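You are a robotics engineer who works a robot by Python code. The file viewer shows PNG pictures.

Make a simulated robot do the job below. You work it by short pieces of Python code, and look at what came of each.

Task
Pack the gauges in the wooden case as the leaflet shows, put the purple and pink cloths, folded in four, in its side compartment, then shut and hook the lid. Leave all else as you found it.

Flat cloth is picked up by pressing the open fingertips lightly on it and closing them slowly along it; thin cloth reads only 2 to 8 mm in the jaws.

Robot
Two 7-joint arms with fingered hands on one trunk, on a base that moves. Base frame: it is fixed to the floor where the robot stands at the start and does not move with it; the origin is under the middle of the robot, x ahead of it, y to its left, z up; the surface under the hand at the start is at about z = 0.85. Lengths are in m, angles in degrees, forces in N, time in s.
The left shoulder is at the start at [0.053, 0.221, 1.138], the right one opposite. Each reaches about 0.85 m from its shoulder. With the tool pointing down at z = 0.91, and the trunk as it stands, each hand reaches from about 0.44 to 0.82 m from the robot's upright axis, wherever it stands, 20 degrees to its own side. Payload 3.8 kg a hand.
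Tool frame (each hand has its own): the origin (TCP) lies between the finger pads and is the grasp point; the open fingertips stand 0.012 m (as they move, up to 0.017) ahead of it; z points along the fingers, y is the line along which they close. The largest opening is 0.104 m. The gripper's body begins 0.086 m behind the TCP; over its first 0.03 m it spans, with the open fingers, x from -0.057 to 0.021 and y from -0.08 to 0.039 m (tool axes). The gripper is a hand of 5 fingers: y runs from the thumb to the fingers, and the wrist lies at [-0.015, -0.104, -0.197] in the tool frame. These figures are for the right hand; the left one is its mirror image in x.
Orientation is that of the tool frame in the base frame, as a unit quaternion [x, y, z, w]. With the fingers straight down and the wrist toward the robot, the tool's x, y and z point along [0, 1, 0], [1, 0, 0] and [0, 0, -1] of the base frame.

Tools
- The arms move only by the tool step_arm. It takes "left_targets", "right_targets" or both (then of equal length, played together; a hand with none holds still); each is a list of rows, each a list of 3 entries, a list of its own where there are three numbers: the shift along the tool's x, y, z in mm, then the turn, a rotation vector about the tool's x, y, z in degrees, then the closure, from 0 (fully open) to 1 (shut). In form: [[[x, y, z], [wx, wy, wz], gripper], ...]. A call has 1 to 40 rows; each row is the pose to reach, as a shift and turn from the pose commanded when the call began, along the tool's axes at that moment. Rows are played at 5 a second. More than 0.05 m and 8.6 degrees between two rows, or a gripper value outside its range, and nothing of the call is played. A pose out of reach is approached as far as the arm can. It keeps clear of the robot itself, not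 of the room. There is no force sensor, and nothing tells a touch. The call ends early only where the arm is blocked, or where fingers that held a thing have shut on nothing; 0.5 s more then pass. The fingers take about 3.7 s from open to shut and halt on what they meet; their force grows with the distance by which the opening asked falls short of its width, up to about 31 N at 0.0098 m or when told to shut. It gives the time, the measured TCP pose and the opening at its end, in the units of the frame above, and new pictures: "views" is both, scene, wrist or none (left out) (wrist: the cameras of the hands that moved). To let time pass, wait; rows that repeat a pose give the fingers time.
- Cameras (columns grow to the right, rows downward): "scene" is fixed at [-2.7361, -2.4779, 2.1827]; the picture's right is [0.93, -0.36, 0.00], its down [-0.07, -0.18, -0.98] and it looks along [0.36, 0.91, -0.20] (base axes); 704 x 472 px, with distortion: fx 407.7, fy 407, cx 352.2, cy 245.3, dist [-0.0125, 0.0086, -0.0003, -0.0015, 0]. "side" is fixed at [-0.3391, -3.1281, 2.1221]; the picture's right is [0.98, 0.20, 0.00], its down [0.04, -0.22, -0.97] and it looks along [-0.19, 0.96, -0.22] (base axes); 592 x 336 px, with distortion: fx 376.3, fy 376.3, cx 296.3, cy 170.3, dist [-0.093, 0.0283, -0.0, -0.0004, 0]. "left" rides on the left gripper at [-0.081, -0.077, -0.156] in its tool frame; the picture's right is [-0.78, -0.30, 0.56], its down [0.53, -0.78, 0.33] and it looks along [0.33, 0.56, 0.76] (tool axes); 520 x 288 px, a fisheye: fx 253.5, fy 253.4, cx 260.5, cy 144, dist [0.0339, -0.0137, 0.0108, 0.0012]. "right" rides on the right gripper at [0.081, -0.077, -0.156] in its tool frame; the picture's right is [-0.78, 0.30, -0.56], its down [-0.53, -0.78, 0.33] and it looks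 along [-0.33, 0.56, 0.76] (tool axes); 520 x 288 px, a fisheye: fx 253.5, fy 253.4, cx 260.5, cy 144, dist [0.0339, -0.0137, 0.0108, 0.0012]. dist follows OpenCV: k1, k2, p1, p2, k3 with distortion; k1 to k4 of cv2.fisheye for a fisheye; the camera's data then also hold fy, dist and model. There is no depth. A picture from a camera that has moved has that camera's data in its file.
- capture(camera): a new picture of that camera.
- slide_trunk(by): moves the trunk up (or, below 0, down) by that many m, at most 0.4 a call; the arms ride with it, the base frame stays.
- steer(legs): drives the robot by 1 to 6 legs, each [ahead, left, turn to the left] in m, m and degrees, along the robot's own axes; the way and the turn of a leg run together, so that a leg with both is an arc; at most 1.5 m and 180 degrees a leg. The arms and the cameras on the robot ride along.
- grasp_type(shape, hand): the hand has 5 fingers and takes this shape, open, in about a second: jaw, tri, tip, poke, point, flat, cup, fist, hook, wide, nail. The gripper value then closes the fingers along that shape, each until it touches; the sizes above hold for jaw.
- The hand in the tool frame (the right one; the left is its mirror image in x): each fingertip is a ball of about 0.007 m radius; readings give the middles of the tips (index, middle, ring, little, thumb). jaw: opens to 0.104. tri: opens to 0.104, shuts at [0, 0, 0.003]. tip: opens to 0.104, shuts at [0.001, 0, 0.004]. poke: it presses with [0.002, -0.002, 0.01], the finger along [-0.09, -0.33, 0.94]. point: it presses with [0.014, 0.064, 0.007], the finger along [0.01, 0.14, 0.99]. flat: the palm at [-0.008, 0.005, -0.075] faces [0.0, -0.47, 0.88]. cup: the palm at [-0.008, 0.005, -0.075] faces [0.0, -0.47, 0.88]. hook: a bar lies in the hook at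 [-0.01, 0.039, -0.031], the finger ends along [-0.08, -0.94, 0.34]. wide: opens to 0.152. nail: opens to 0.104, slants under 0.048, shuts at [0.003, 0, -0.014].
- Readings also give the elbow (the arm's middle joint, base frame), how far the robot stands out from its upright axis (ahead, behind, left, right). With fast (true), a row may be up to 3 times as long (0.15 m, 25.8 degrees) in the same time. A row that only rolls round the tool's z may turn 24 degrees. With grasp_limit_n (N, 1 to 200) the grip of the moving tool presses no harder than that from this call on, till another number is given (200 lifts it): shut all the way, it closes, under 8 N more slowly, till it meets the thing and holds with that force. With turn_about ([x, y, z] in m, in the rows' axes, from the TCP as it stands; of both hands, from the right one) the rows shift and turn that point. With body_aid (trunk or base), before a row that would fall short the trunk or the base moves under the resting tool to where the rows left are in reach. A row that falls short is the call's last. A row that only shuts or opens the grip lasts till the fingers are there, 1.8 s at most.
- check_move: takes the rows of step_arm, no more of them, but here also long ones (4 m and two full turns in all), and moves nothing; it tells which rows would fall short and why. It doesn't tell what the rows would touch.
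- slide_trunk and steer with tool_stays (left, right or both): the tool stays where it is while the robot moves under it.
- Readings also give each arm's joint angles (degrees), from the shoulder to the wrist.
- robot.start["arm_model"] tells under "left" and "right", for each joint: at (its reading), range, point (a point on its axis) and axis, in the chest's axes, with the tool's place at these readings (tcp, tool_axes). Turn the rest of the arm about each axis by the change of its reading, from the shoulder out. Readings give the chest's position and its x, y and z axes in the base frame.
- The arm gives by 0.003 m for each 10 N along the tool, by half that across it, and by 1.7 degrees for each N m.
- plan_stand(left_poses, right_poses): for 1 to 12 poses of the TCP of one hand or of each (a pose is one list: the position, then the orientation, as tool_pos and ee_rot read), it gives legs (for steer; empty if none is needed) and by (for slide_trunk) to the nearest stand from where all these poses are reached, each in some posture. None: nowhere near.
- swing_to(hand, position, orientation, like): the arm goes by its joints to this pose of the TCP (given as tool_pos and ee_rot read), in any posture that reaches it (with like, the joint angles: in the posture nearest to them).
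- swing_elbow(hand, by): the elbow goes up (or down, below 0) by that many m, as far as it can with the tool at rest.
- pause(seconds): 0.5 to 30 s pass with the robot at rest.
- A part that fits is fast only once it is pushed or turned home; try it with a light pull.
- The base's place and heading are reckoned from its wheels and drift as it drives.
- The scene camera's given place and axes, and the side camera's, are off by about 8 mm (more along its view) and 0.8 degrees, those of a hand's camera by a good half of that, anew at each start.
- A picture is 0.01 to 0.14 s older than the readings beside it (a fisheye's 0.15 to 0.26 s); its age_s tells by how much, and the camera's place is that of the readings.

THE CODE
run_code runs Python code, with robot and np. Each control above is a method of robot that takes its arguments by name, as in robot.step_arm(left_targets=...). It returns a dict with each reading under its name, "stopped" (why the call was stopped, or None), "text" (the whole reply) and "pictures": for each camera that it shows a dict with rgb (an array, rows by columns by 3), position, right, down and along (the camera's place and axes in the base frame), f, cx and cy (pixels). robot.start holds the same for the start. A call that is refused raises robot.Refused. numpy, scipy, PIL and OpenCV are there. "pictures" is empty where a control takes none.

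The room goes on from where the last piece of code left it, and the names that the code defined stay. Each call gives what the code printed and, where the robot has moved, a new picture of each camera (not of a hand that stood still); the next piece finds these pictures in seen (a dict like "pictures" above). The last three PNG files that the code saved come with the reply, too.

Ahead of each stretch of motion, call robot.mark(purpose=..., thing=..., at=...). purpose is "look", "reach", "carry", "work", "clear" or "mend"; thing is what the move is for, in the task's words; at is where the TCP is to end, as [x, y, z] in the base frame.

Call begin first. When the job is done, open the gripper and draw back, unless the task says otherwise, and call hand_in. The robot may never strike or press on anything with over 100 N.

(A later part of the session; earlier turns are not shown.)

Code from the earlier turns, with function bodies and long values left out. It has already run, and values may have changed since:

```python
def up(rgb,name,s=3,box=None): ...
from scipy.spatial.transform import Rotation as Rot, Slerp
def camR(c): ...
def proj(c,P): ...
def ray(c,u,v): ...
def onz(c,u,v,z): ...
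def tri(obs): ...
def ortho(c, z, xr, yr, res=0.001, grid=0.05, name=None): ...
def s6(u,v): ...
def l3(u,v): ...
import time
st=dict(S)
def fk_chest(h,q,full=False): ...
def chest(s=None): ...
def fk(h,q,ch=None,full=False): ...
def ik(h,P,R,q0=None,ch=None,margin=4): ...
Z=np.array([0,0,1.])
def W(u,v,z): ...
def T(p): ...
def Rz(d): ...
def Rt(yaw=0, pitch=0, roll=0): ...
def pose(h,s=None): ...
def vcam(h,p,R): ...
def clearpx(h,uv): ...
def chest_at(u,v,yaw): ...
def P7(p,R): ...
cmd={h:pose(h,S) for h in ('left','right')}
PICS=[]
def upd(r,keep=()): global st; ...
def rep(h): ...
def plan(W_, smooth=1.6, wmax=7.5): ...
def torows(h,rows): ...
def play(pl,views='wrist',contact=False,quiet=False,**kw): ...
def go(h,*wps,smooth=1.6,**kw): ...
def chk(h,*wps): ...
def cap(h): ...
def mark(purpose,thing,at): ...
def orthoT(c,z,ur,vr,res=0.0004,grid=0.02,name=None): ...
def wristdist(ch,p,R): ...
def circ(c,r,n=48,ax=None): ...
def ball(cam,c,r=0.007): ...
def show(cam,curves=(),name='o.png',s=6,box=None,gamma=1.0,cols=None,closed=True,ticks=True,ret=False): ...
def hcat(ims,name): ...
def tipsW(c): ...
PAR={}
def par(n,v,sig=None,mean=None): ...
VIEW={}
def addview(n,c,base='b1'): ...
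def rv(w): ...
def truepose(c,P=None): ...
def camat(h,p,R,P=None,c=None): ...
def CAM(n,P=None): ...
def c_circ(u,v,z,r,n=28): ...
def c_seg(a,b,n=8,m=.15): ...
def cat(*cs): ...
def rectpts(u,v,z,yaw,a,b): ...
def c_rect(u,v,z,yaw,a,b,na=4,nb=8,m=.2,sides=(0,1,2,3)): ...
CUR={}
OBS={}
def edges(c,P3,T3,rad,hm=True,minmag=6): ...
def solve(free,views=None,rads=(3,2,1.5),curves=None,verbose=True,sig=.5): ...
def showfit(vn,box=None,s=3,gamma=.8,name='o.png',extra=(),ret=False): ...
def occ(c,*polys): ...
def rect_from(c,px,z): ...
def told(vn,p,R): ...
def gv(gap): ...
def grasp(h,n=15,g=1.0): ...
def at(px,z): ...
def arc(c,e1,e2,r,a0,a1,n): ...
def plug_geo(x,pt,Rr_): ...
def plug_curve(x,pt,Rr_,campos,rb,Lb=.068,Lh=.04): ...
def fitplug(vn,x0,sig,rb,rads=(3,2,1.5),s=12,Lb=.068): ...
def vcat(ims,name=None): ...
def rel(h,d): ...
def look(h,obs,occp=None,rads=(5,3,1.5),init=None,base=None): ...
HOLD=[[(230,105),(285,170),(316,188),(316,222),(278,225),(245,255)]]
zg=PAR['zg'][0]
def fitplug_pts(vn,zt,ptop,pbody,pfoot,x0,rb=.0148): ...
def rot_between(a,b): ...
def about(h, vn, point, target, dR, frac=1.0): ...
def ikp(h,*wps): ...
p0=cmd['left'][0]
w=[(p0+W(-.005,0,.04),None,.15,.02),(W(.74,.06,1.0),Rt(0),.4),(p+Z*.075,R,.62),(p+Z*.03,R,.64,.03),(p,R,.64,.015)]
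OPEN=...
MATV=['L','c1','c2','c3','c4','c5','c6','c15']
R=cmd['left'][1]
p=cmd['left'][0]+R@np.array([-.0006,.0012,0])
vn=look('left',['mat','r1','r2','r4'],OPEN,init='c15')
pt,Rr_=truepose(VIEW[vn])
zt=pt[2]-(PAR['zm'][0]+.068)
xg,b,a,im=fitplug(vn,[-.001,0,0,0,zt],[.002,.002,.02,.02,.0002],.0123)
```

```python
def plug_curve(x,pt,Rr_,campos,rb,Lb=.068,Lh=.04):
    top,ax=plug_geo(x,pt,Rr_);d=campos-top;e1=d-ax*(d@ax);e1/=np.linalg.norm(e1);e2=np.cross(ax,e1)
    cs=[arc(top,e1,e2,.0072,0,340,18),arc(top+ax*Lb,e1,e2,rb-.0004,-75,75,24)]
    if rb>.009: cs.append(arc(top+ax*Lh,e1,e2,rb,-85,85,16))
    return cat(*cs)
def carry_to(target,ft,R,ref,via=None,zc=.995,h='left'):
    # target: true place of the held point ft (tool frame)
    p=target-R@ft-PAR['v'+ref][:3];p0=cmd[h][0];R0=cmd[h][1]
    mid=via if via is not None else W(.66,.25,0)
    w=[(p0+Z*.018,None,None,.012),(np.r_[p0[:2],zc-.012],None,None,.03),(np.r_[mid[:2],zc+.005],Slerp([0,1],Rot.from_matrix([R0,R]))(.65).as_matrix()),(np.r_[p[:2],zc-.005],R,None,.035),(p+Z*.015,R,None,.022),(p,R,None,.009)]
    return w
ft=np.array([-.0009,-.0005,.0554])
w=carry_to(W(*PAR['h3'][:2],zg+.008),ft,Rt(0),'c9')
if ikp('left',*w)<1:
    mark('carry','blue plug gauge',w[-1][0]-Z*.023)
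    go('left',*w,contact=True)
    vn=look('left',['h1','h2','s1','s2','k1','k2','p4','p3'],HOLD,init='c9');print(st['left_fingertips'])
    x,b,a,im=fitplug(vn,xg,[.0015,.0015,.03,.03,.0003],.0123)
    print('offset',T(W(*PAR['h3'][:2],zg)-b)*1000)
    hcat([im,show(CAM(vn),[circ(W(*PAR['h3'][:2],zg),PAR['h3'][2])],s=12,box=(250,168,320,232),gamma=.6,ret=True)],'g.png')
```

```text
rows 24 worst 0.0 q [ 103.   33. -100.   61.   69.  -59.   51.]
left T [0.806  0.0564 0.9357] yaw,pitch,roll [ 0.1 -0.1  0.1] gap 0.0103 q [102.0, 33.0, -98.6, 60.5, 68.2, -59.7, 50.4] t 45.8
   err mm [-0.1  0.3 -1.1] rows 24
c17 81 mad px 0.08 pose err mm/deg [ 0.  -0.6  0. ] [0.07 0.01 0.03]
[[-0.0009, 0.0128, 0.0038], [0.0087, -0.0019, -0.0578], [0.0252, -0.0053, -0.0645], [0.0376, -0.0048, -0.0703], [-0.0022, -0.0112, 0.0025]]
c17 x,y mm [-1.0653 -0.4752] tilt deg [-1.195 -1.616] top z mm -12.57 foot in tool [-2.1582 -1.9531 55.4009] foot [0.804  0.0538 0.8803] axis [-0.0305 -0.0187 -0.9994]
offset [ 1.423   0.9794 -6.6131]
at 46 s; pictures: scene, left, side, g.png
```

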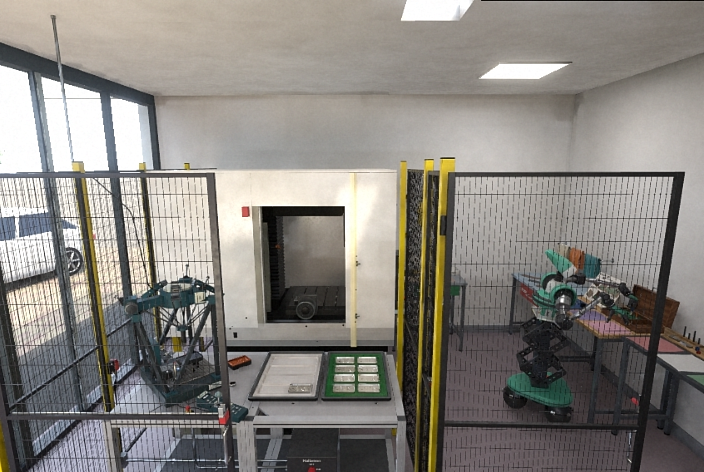

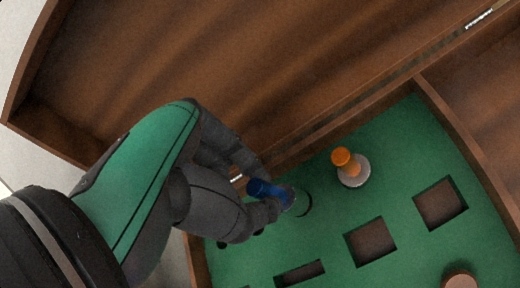

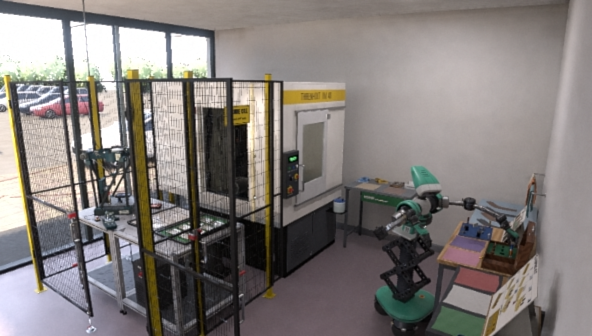

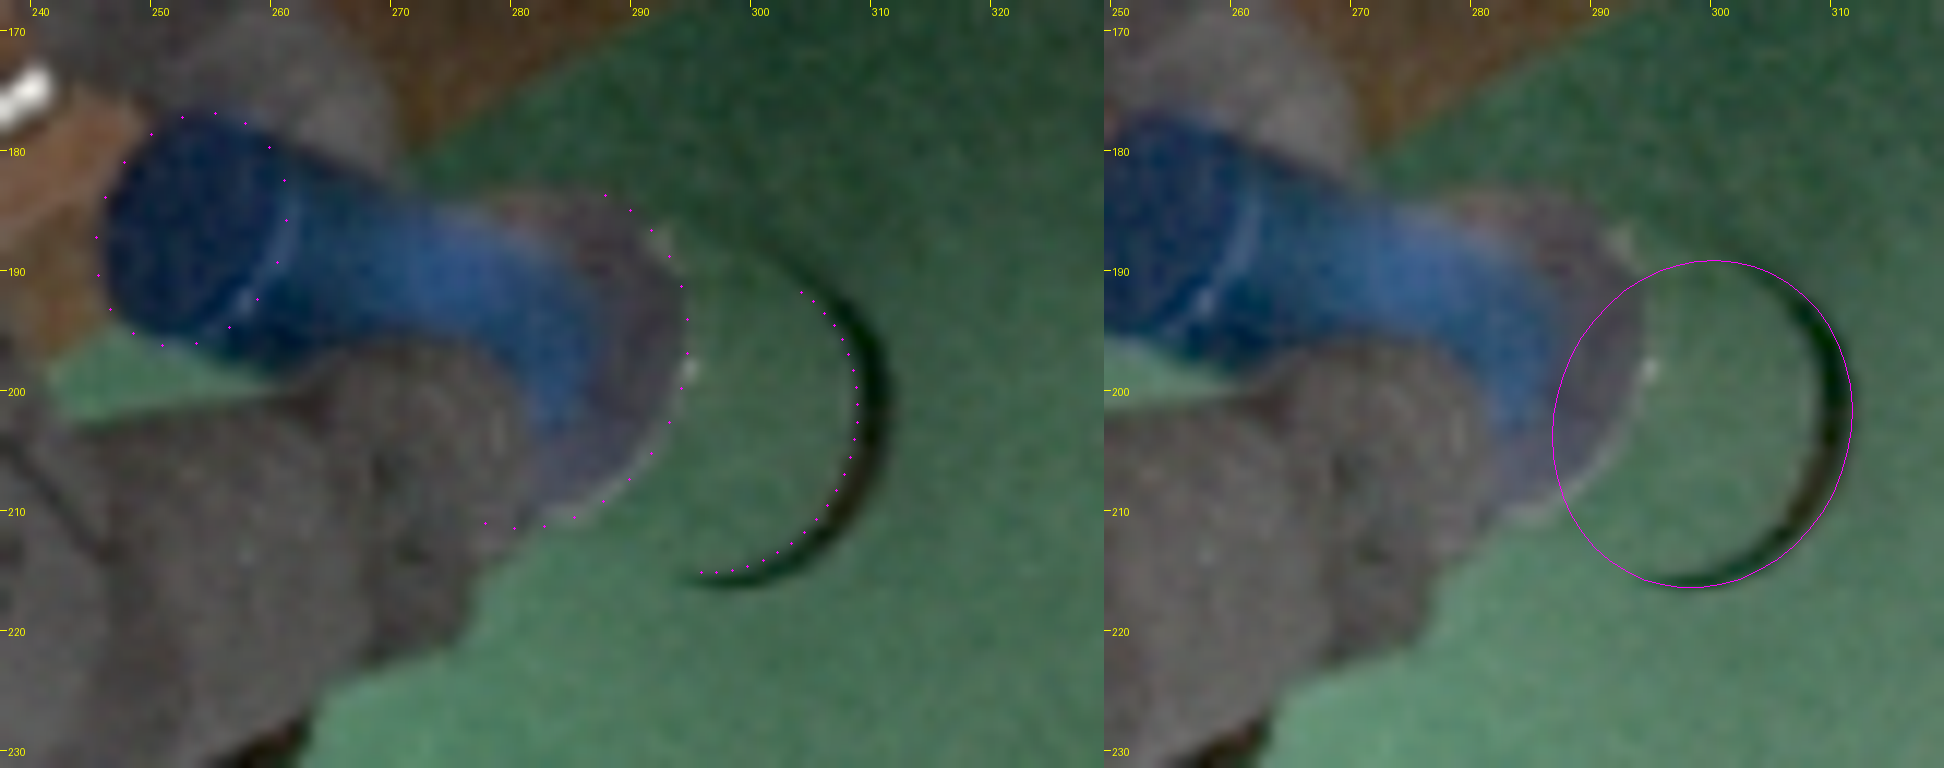

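```python
par('orgIn',[*PAR['h4'][:2],.925],[.0004,.0004,.01]);CUR['orgIn']=lambda P:cat(c_circ(*P['orgIn'],.0073,16),c_circ(*P['orgIn'][:2],P['orgIn'][2]-.0395,.015,24))
for v_ in ('c14','c17'): OBS[v_].append('orgIn')
solve(['orgIn'],['c14','c17'],curves=['orgIn'],verbose=False);print(PAR['orgIn'],'depth',zg-(PAR['orgIn'][2]-.068))
d=W(*PAR['h3'][:2],zg)-b
go('left',(rel('left',d+Z*.003),None,None,.003),(rel('left',d-Z*.014),None,None,.005),contact=True)
vn=look('left',['h1','s1','s2','k1','k2','p4'],HOLD,init='c17');print(st['left_fingertips'])
pt,Rr_=truepose(VIEW[vn]);top,ax=plug_geo(x,pt,Rr_);print(T(top+ax*.068))
show(CAM(vn),[circ(W(*PAR['h3'][:2],zg),PAR['h3'][2]),circ(top,.0072),circ(top+ax*.04,.0123)],s=12,box=(235,160,325,232),gamma=.6,name='g.png')
```

```text
[ 0.8045 -0.006   0.9202] depth 0.02155707360397663
left T [0.8074 0.0576 0.9154] yaw,pitch,roll [ 0.1 -0.1  0.1] gap 0.0086 q [101.9, 32.7, -101.6, 60.2, 69.0, -57.1, 51.6] t 47.5
   err mm [-0.2  0.5 -0.8] rows 7
c18 75 mad px 0.08 pose err mm/deg [-0.7 -0.4  0.2] [0.08 0.01 0.03]
[[-0.001, 0.0123, 0.0042], [0.0087, -0.0019, -0.0578], [0.0252, -0.0053, -0.0645], [0.0376, -0.0048, -0.0703], [0.0001, -0.0132, 0.0031]]
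[0.8047 0.0552 0.8602]
at 48 s; pictures: scene, left, side, g.png
```

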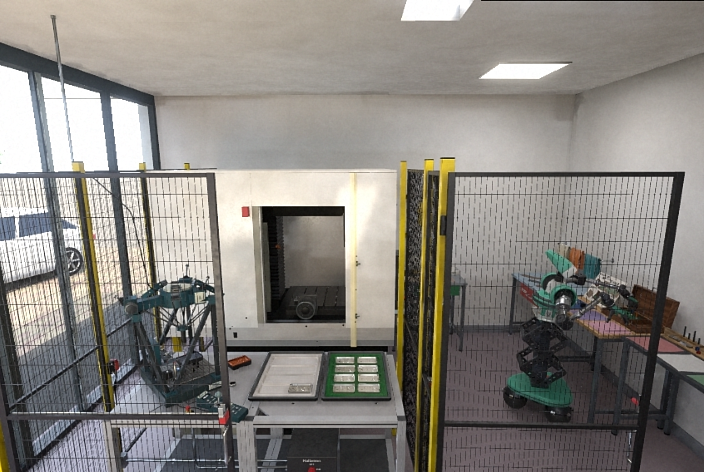

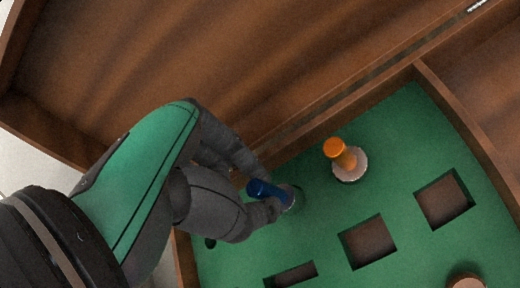

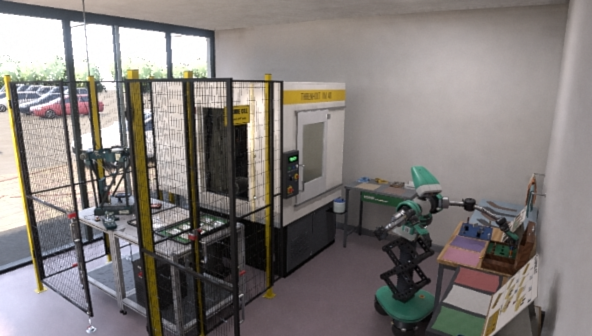

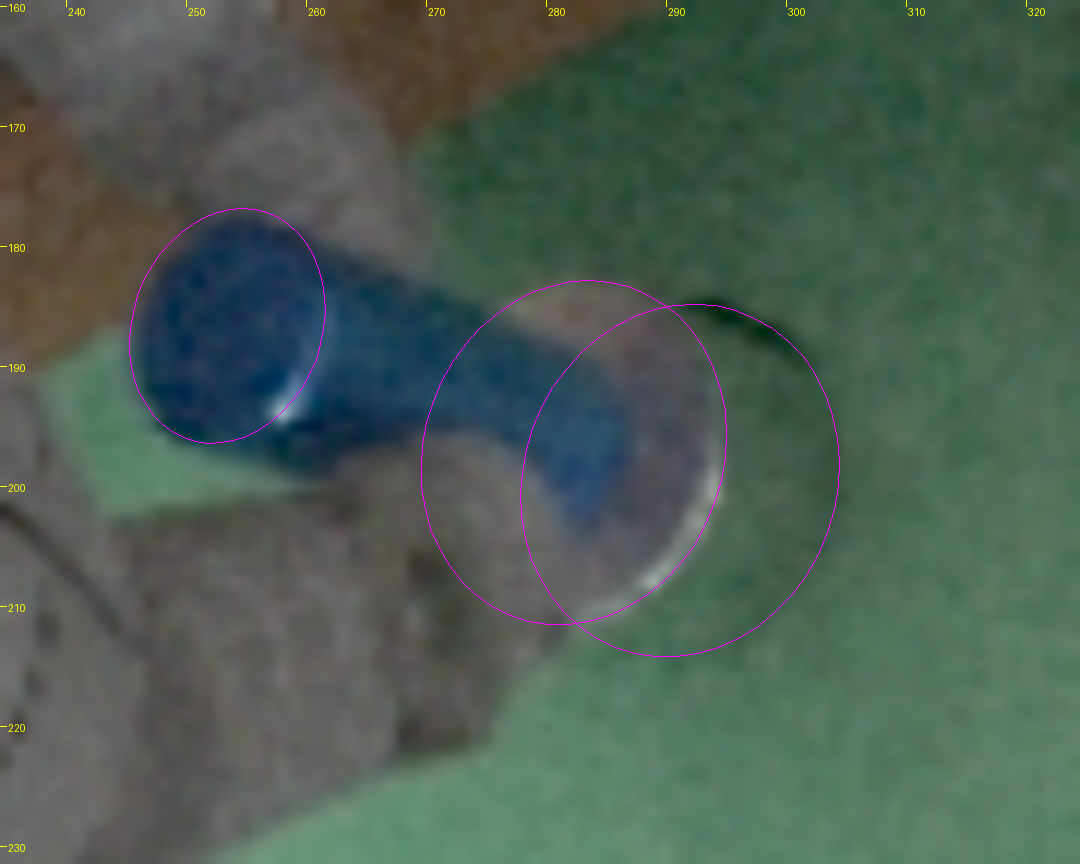

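```python
p=rel('left',-Z*.006)
go('left',(p,None,None,.004),contact=True,views=None)
mark('clear','blue plug gauge',p)
play({'left':[(p,cmd['left'][1],.66)]},contact=True)
def fetch_path(p,R,g,via=None,zc=.985,lift=.035,h='left',g0=None):
    p0,R0=cmd[h];mid=via if via is not None else W(.66,.25,0)
    return [(p0+Z*lift,None,g0,.02),(np.r_[p0[:2]*.8+mid[:2]*.2,zc],None,None),(np.r_[mid[:2],zc],Slerp([0,1],Rot.from_matrix([R0,R]))(.35).as_matrix(),g),(np.r_[p[:2],zc-.01],R,g),(p+Z*.03,R,g,.03),(p,R,g,.015)]
for yaw in (0,15,30,-20):
    R=Rt(yaw);p=W(*PAR['red'][:2],.909)+R@np.array([.001,0,0]);print(yaw);ikp('left',*fetch_path(p,R,.64))
```

```text
left T [0.8074 0.0578 0.91  ] yaw,pitch,roll [-0.  -0.1  0.1] gap 0.009 q [101.4, 32.8, -101.6, 60.2, 68.6, -56.6, 51.8] t 48.6
   err mm [-0.2  0.7 -0.2] rows 4
left T [0.8076 0.0576 0.9096] yaw,pitch,roll [ 0.1 -0.1  0.1] gap 0.032 q [101.3, 32.7, -101.5, 60.0, 68.6, -56.6, 51.8] t 50.5
   err mm [-0.   0.6 -0.6] rows 1
0
rows 25 worst 0.0 q [123. 139. -97.  97.  91. -68. -30.]
15
rows 25 worst 0.0 q [121. 142. -97. 103.  80. -64. -10.]
30
rows 25 worst 0.0 q [120. 143. -98. 109.  68. -63.  12.]
-20
rows 25 worst 0.0 q [123. 134. -97.  86. 102. -77. -54.]
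at 51 s; pictures: scene, left, side
```

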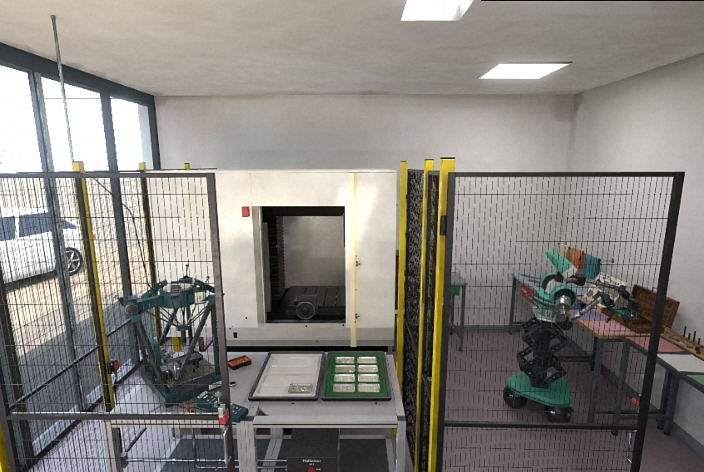

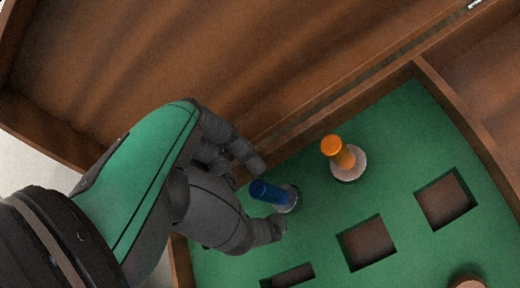

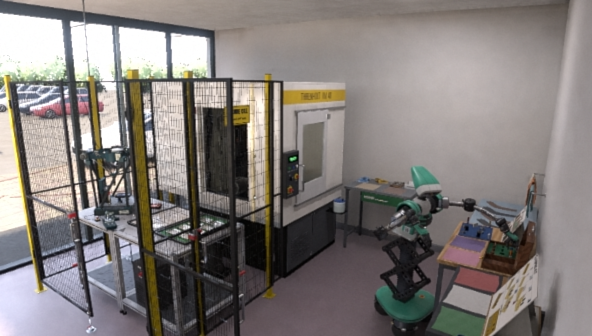

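```python
for k,rb in (('red',.0098),('yel',.0077)):
    par(k,[*PAR[k][:2],.068,.0072,.028,rb],[.01,.01,.0004,.0003,.0004,.002])
solve(['red','yel'],['c2','c3'],curves=['red','yel'],verbose=False);print(PAR['red'],PAR['yel'])
R=Rt(0);p=W(*PAR['red'][:2],.909)+R@np.array([.001,0,0])
mark('reach','red plug gauge',p)
go('left',*fetch_path(p,R,.64),contact=True)
vn=look('left',['mat','r1','r2','r3','r4','sL'],OPEN);print(st['left_fingertips'])
pt,Rr_=truepose(VIEW[vn]);t=Rr_.T@(W(*PAR['red'][:2],PAR['zm'][0]+.068)-pt);print(t)
x,b,a,im=fitplug(vn,[t[0],t[1],0,0,t[2]],[.002,.002,.005,.005,.0002],.0098);hcat([im,showfit(vn,(200,0,520,288),3,ret=True)],'g.png')
```

```text
[0.403  0.6212 0.068  0.0073 0.028  0.0098] [0.5964 0.6263 0.068  0.0071 0.028  0.0077]
left T [0.4014 0.6226 0.9109] yaw,pitch,roll [0.1 0.2 0.1] gap 0.0337 q [122.3, 139.6, -96.8, 96.3, 91.2, -68.1, -31.0] t 55.8
   err mm [-1.6  0.4  1.9] rows 25
c19 180 mad px 0.15 pose err mm/deg [ 0.3 -0.5  1.2] [ 0.11  0.23 -0.17]
[[-0.0001, 0.0261, 0.005], [0.0078, -0.0044, -0.0479], [0.0251, -0.007, -0.0546], [0.0371, -0.0092, -0.0617], [0.0, -0.0271, 0.003]]
[-0.0009  0.0013 -0.0072]
c19 x,y mm [-0.9159  1.5103] tilt deg [-0.2664 -0.0332] top z mm -7.2 foot in tool [-1.1846  1.4768 60.7958] foot [0.4031 0.6211 0.8513] axis [-0.0012 -0.0021 -1.    ]
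at 56 s; pictures: scene, left, side
```

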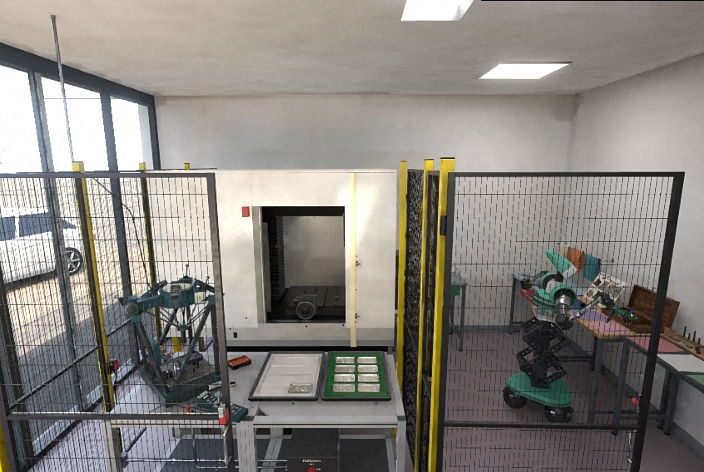

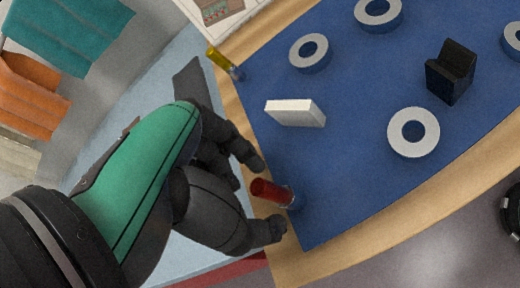

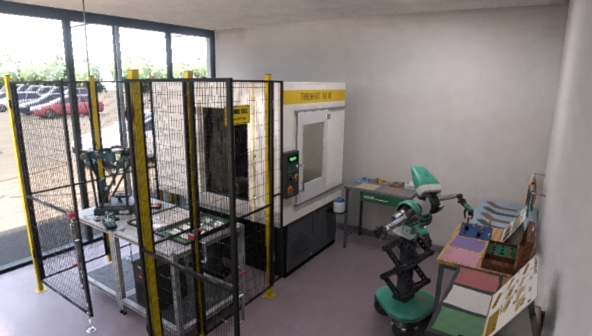

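```python
def pinch(d,n=8,g1=.74,h='left'):
    R=cmd[h][1];p=cmd[h][0]+R@np.array(d)
    play({h:[(p,R,g1),(p,R,1.0)]},grasp_limit_n=n,contact=True);print(st[h+'_fingertips'])
pinch([-.0004,.0016,.003])
v0=vn;vn=look('left',['mat','r1','r2','r3','r4','sL'],OPEN,init=v0)
pt,Rr_=truepose(VIEW[vn]);zt=pt[2]-(PAR['zm'][0]+.068)
xg,b,a,im=fitplug(vn,[-.001,0,0,0,zt],[.002,.002,.02,.02,.0002],.0098);im.save('g.png');ft=Rr_.T@(b-pt)
```

```text
left T [0.403  0.6219 0.9077] yaw,pitch,roll [0.1 0.2 0.1] gap 0.011 q [122.4, 139.6, -97.4, 96.3, 91.0, -67.6, -30.9] t 57.9
   err mm [-1.6  0.1  1.7] rows 2
[[-0.0013, 0.0103, 0.0038], [0.0075, -0.0042, -0.053], [0.025, -0.0075, -0.0608], [0.0356, -0.0081, -0.0665], [-0.0001, -0.0141, 0.0025]]
c20 169 mad px 0.15 pose err mm/deg [ 0.6 -0.  -2.3] [ 0.29  0.22 -0.15]
c20 x,y mm [-0.0759 -1.6908] tilt deg [-1.1317  1.3971] top z mm -13.87 foot in tool [-1.0852 -0.4447 54.1   ] foot [0.403  0.6211 0.8513] axis [ 0.0229 -0.0143 -0.9996]
at 58 s; pictures: scene, left, side, g.png
```

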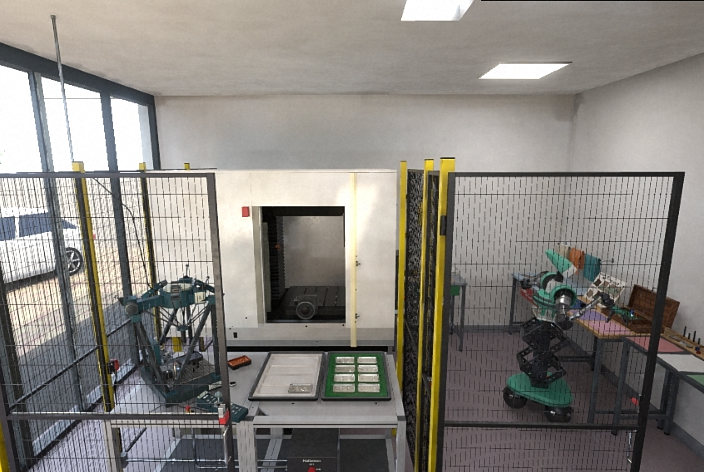

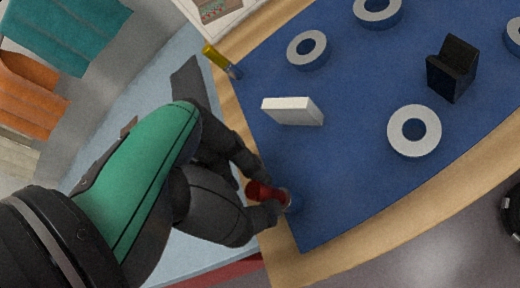

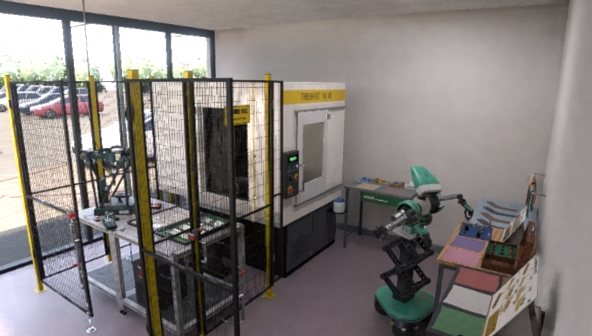

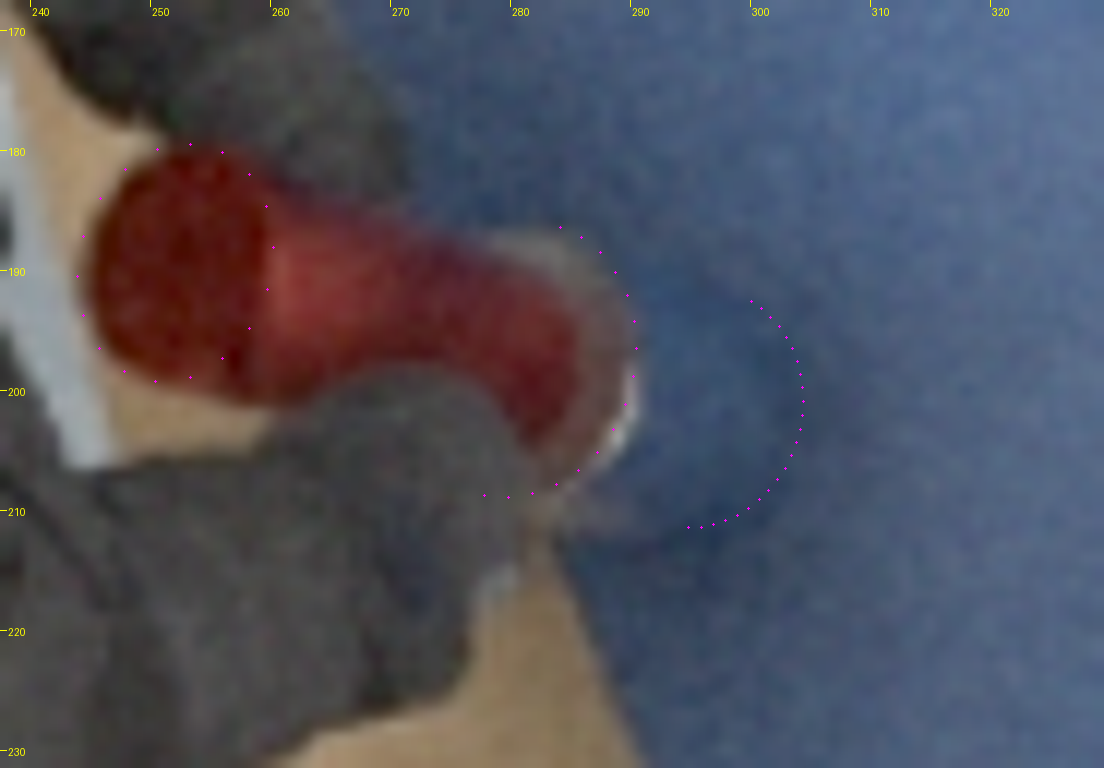

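```python
def cap(h):
    global st
    time.sleep(.6);r=robot.capture(camera=h);c=dict(r['pictures'][h])
    st={**st,**{k:v for k,v in r.items() if k!='pictures'}}
    if h in ('left','right'):
        c['hand']=h;c['pose']=pose(h);c['q']=st[h+'_joint angles'];c['tips']=st[h+'_fingertips'];c['base']=st['robot x, y, heading'];PICS.append(c)
    c['keys']=list(r)
    return c
w=carry_to(W(*PAR['h2'][:2],zg+.008),ft+[-.0007,-.0007,0],Rt(0),'c17')
if ikp('left',*w)<1:
    mark('carry','red plug gauge',w[-1][0]-Z*.028)
    go('left',*w,contact=True)
    vn=look('left',['h1','s1','s2','k1','k2','p4','p3','orgIn'],HOLD,init='c17');print(st['left_fingertips'],VIEW[vn]['keys'][:6]);rep('left')
    x,b,a,im=fitplug(vn,xg,[.0015,.0015,.03,.03,.0003],.0098)
    print('offset',T(W(*PAR['h2'][:2],zg)-b)*1000)
    hcat([im,show(CAM(vn),[circ(W(*PAR['h2'][:2],zg),PAR['h2'][2])],s=12,box=(250,168,320,232),gamma=.6,ret=True)],'g.png')
```

```text
rows 26 worst 0.0 q [102.  41. -99.  64.  69. -58.  46.]
left T [0.8072 0.1118 0.9352] yaw,pitch,roll [ 0.2 -0.3  0.2] gap 0.0099 q [102.3, 40.7, -98.5, 64.5, 69.2, -58.4, 46.5] t 63.4
   err mm [-0.2  0.6 -0.6] rows 26
c21 130 mad px 0.13 pose err mm/deg [ 0.1 -0.8  2. ] [-0.09  0.04 -0.06]
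[[-0.0013, 0.0103, 0.0038], [0.008, -0.0024, -0.059], [0.0253, -0.005, -0.0656], [0.0363, -0.0062, -0.0706], [-0.0015, -0.014, 0.0039]] ['stopped', 'text', 'taken', 'pictures']
left T [0.8072 0.1118 0.9352] yaw,pitch,roll [ 0.2 -0.3  0.2] gap 0.0099 q [102.3, 40.7, -98.5, 64.5, 69.2, -58.4, 46.5] t 63.4
c21 x,y mm [-0.2968 -1.8405] tilt deg [-0.9156  1.736 ] top z mm -13.82 foot in tool [-1.1142 -0.2907 54.1502] foot [0.8068 0.11   0.8831] axis [ 0.0252 -0.0143 -0.9996]
offset [-0.4471 -1.1662 -9.3545]
at 63 s; pictures: scene, left, side, g.png
```

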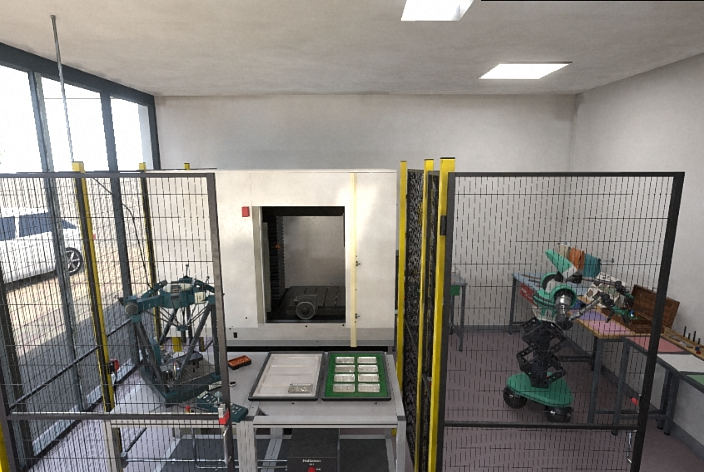

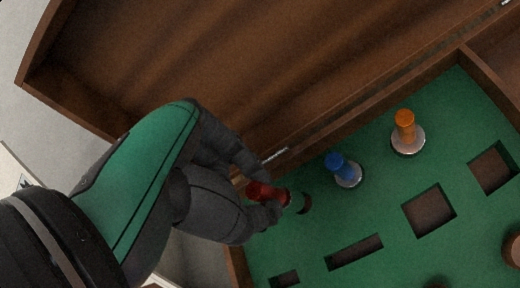

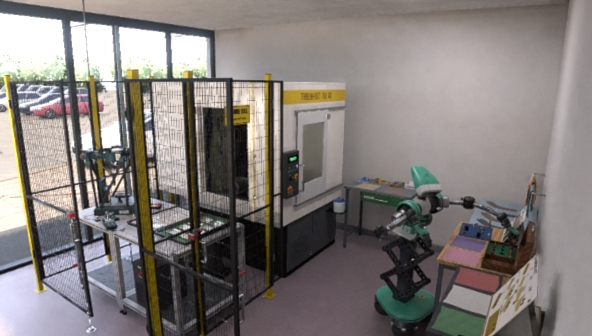

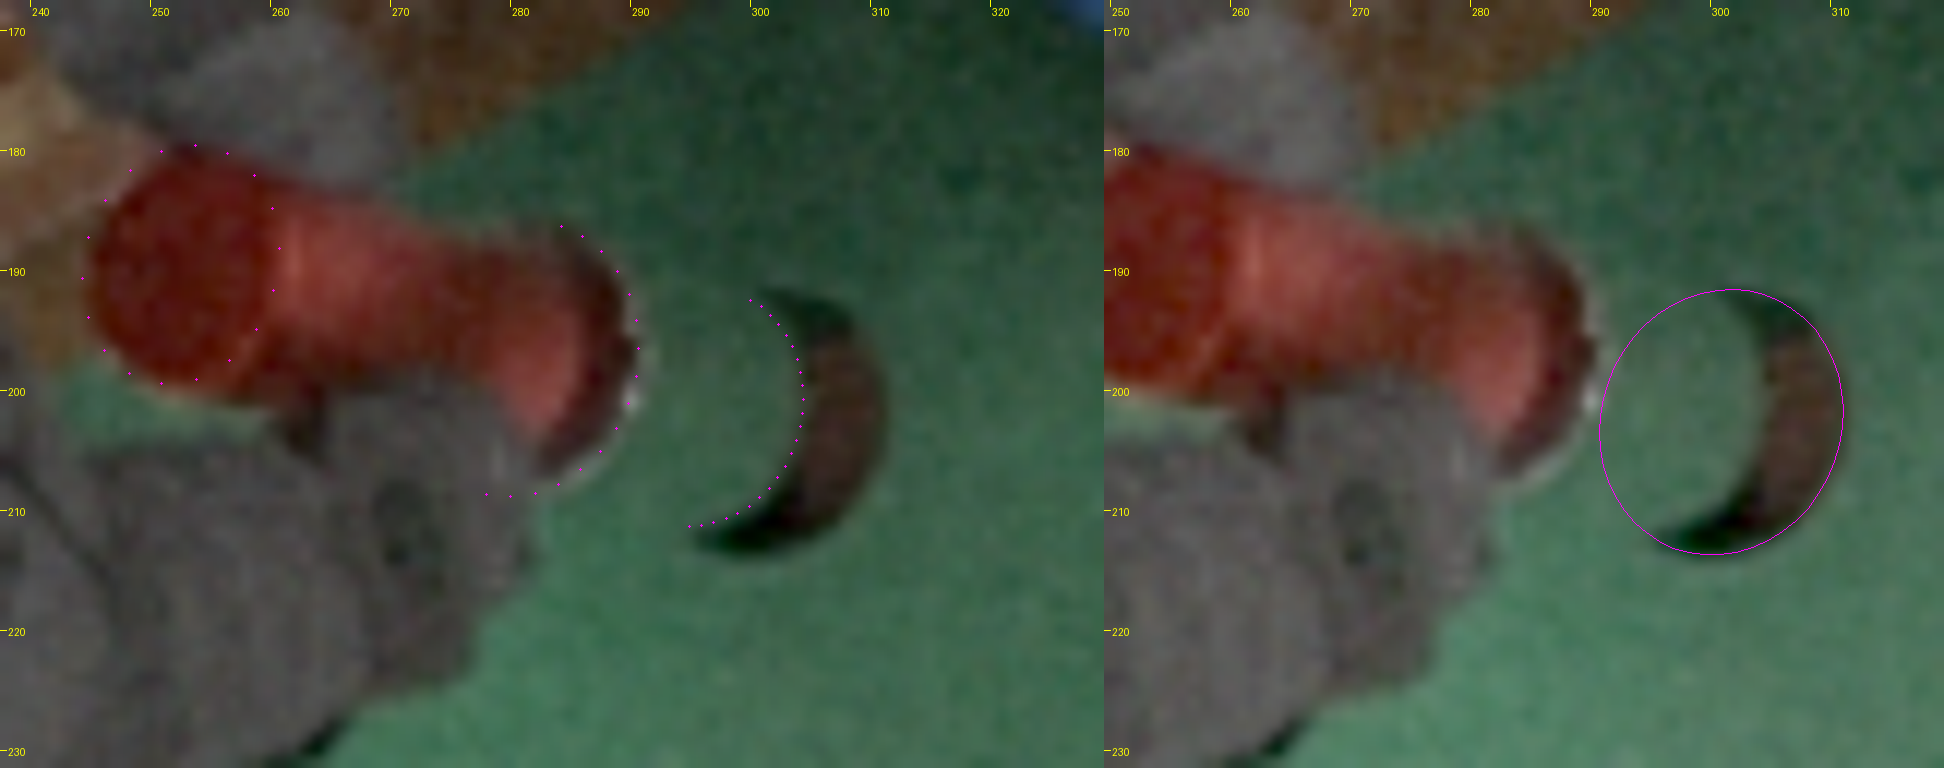

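```python
d=W(*PAR['h2'][:2],zg)-b
go('left',(rel('left',d+Z*.004),None,None,.004),(rel('left',d-Z*.018),None,None,.005),contact=True)
v0=vn;vn=look('left',['s1','s2','k1','k2','orgIn'],HOLD,init=v0);print(st['left_fingertips'])
pt,Rr_=truepose(VIEW[vn]);top,ax=plug_geo(x,pt,Rr_);print(T(top+ax*.068))
show(CAM(vn),[circ(W(*PAR['h2'][:2],zg),PAR['h2'][2]),circ(top,.0072),circ(top+ax*.04,.0098)],s=12,box=(235,160,325,232),gamma=.6,name='g.png')
```

```text
left T [0.8073 0.1111 0.9076] yaw,pitch,roll [ 0.2 -0.3  0.2] gap 0.0088 q [99.6, 40.3, -98.6, 64.0, 67.5, -56.0, 47.9] t 65.3
   err mm [ 0.3  1.1 -0.8] rows 8
c22 118 mad px 0.14 pose err mm/deg [-0.1 -0.3  1.4] [-0.13  0.08 -0.05]
[[-0.0011, 0.0109, 0.0037], [0.008, -0.0024, -0.059], [0.0253, -0.005, -0.0656], [0.0363, -0.0062, -0.0706], [-0.0015, -0.014, 0.0039]]
[0.8066 0.1097 0.8549]
at 65 s; pictures: scene, left, side, g.png
```

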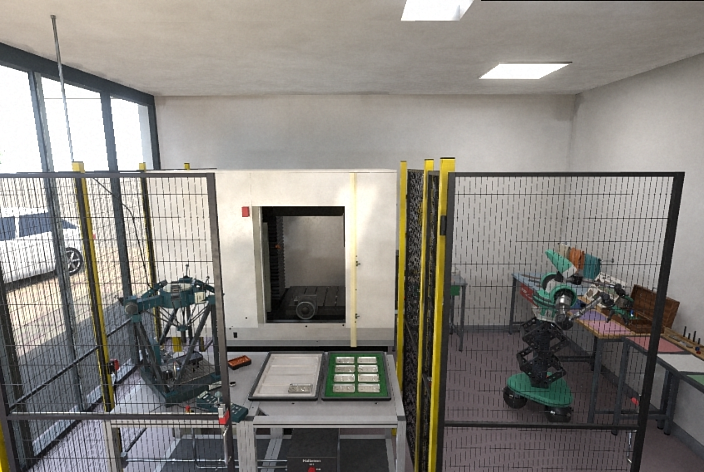

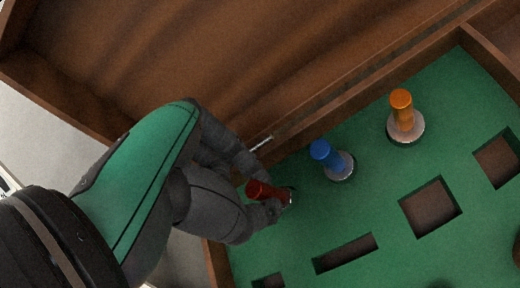

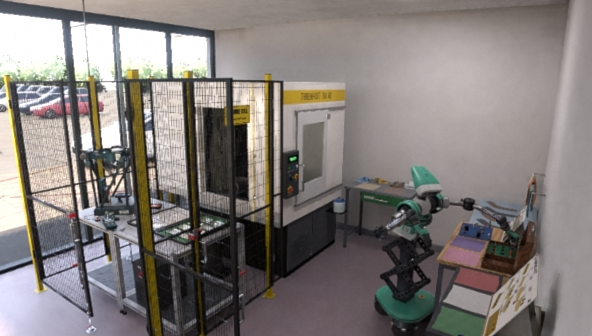

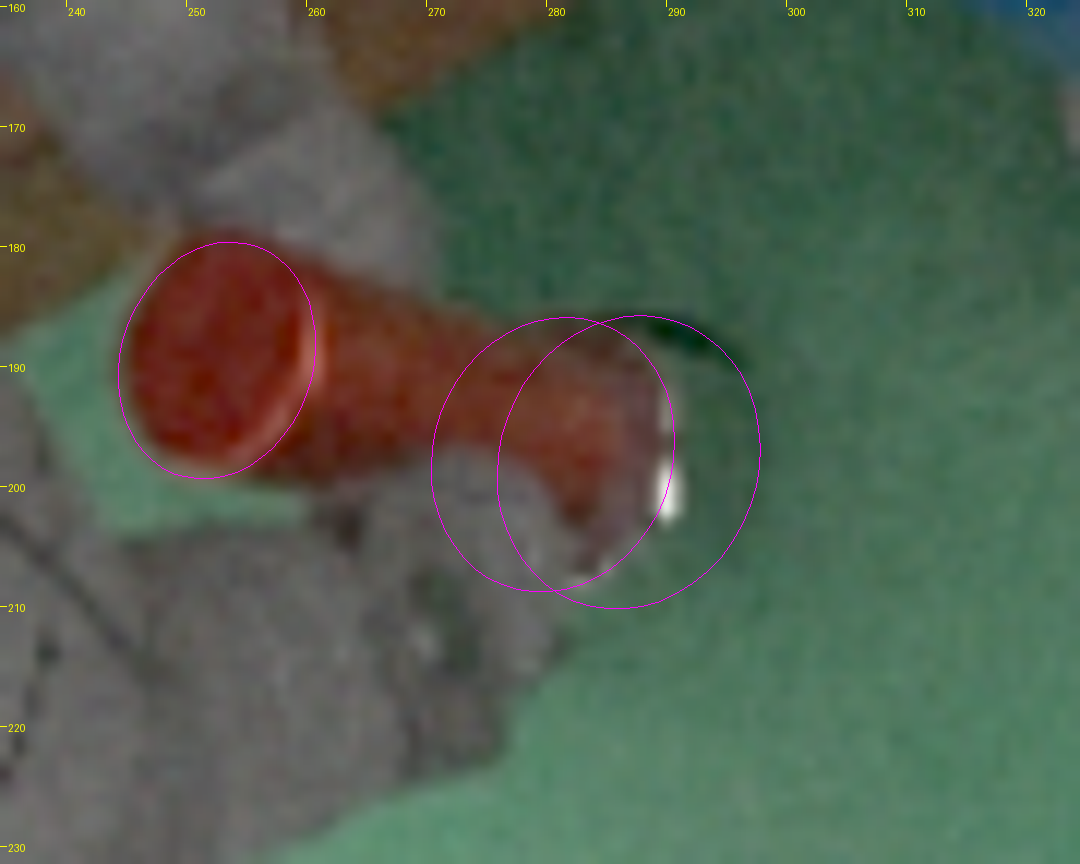

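```python
def release(thing,g=.66,h='left'):
    mark('clear',thing,cmd[h][0]);play({h:[(cmd[h][0],cmd[h][1],g)]},contact=True,views=None,quiet=True)
release('red plug gauge')
R=Rt(5);p=W(*PAR['yel'][:2],.908)+R@np.array([.0005,.001,0])
w=fetch_path(p,R,.64,via=W(.67,.28,0))
if ikp('left',*w)<1:
    mark('reach','yellow plug gauge',p)
    go('left',*w,contact=True)
    vn=look('left',['mat','r3','r4','sL','sS'],OPEN);print(st['left_fingertips'])
    pt,Rr_=truepose(VIEW[vn]);t=Rr_.T@(W(*PAR['yel'][:2],PAR['zm'][0]+.068)-pt);print(t)
    x,b,a,im=fitplug(vn,[t[0],t[1],0,0,t[2]],[.002,.002,.005,.005,.0002],.0078);im.save('g.png')
```

```text
rows 22 worst 0.0 q [ 112.  103. -106.   67.  100.  -51.  -19.]
left T [0.5956 0.6277 0.9097] yaw,pitch,roll [ 5.  -0.1  0.2] gap 0.0382 q [113.5, 103.0, -106.0, 67.8, 98.6, -52.0, -19.1] t 72.0
   err mm [-1.8  0.8  1.7] rows 22
c23 77 mad px 0.07 pose err mm/deg [ 1.  -1.1 -0.8] [ 0.06  0.02 -0.12]
[[-0.0007, 0.0261, 0.0036], [0.0088, -0.004, -0.0483], [0.0249, -0.007, -0.0546], [0.0366, -0.0091, -0.0609], [0.0, -0.0266, 0.003]]
[-0.0003 -0.0002 -0.0104]
c23 x,y mm [ 0.5336 -0.0457] tilt deg [-0.0569 -0.1797] top z mm -10.37 foot in tool [ 0.4793 -0.217  57.6343] foot [0.5961 0.6274 0.8513] axis [-0.0061  0.0034 -1.    ]
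at 72 s; pictures: scene, left, side, g.png
```

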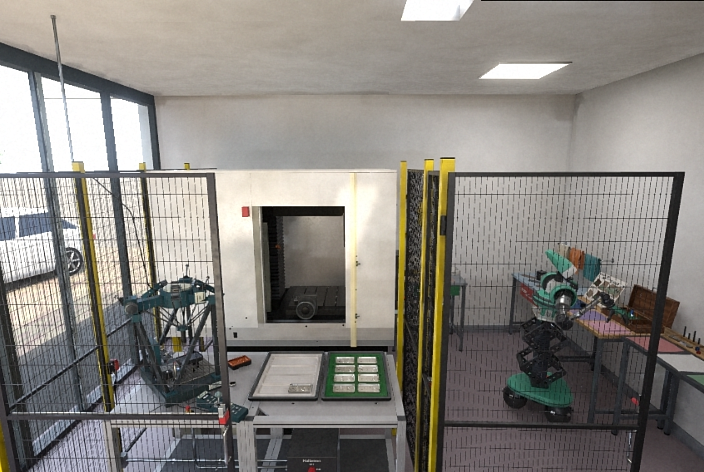

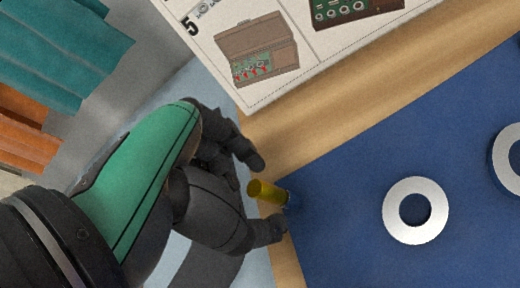

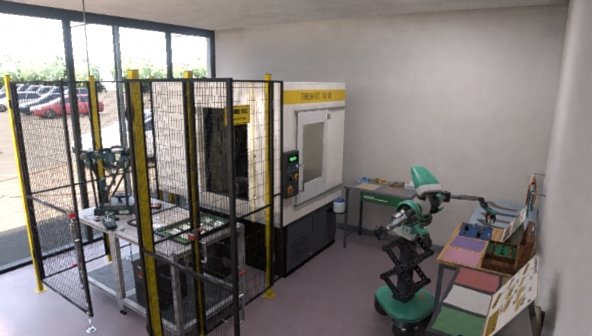

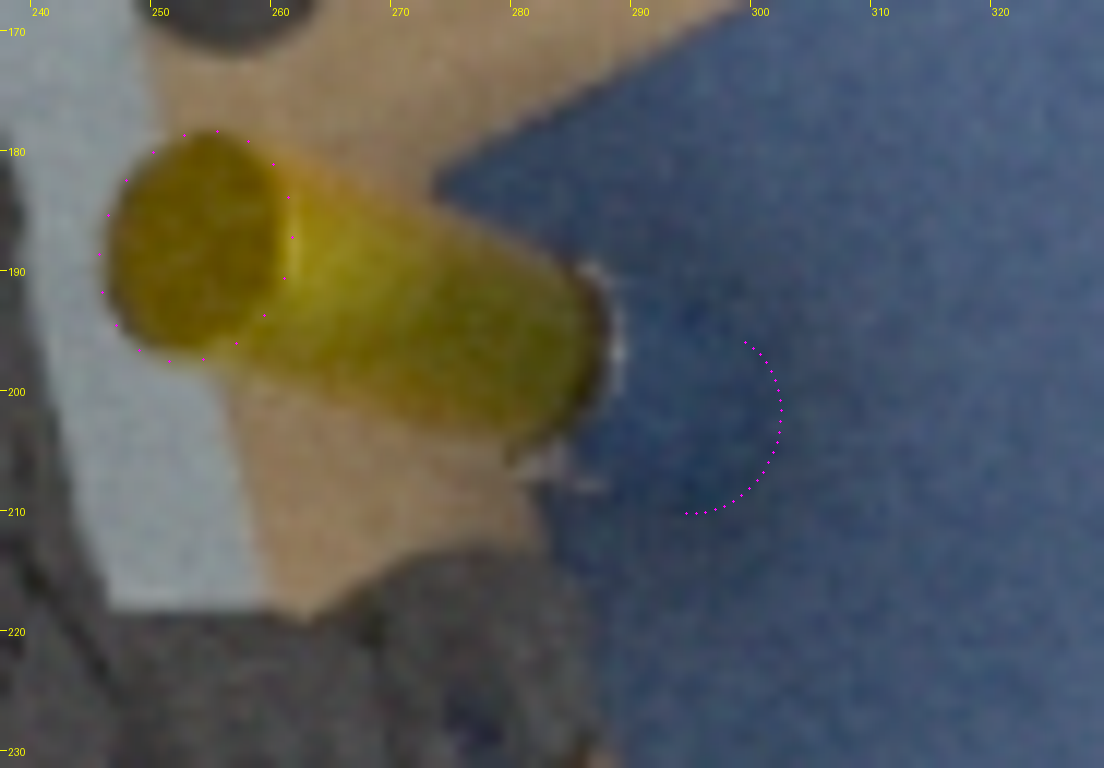

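```python
pinch([.0009,.0008,0],n=7)
v0=vn;vn=look('left',['mat','r3','r4'],OPEN,init=v0)
pt,Rr_=truepose(VIEW[vn]);zt=pt[2]-(PAR['zm'][0]+.068)
xg,b,a,im=fitplug(vn,[-.001,0,0,0,zt],[.002,.002,.02,.02,.0002],.0078);im.save('g.png');ft=Rr_.T@(b-pt)
```

```text
left T [0.5966 0.6288 0.9091] yaw,pitch,roll [ 5.  -0.1  0.2] gap 0.0122 q [113.5, 102.7, -106.2, 67.3, 98.9, -51.8, -19.4] t 73.9
   err mm [-1.5  0.9  1.1] rows 2
[[-0.0012, 0.0119, 0.0044], [0.0092, -0.0034, -0.0514], [0.0246, -0.0075, -0.0588], [0.0343, -0.0083, -0.0653], [-0.0003, -0.0133, 0.0034]]
c24 74 mad px 0.07 pose err mm/deg [ 1.1 -0.8 -1.4] [ 0.07  0.03 -0.1 ]
c24 x,y mm [-0.6582 -0.7992] tilt deg [-0.3985 -0.1532] top z mm -11.58 foot in tool [-1.0297 -0.9421 56.4165] foot [0.5967 0.6271 0.8513] axis [-0.0054 -0.0024 -1.    ]
at 74 s; pictures: scene, left, side, g.png
```

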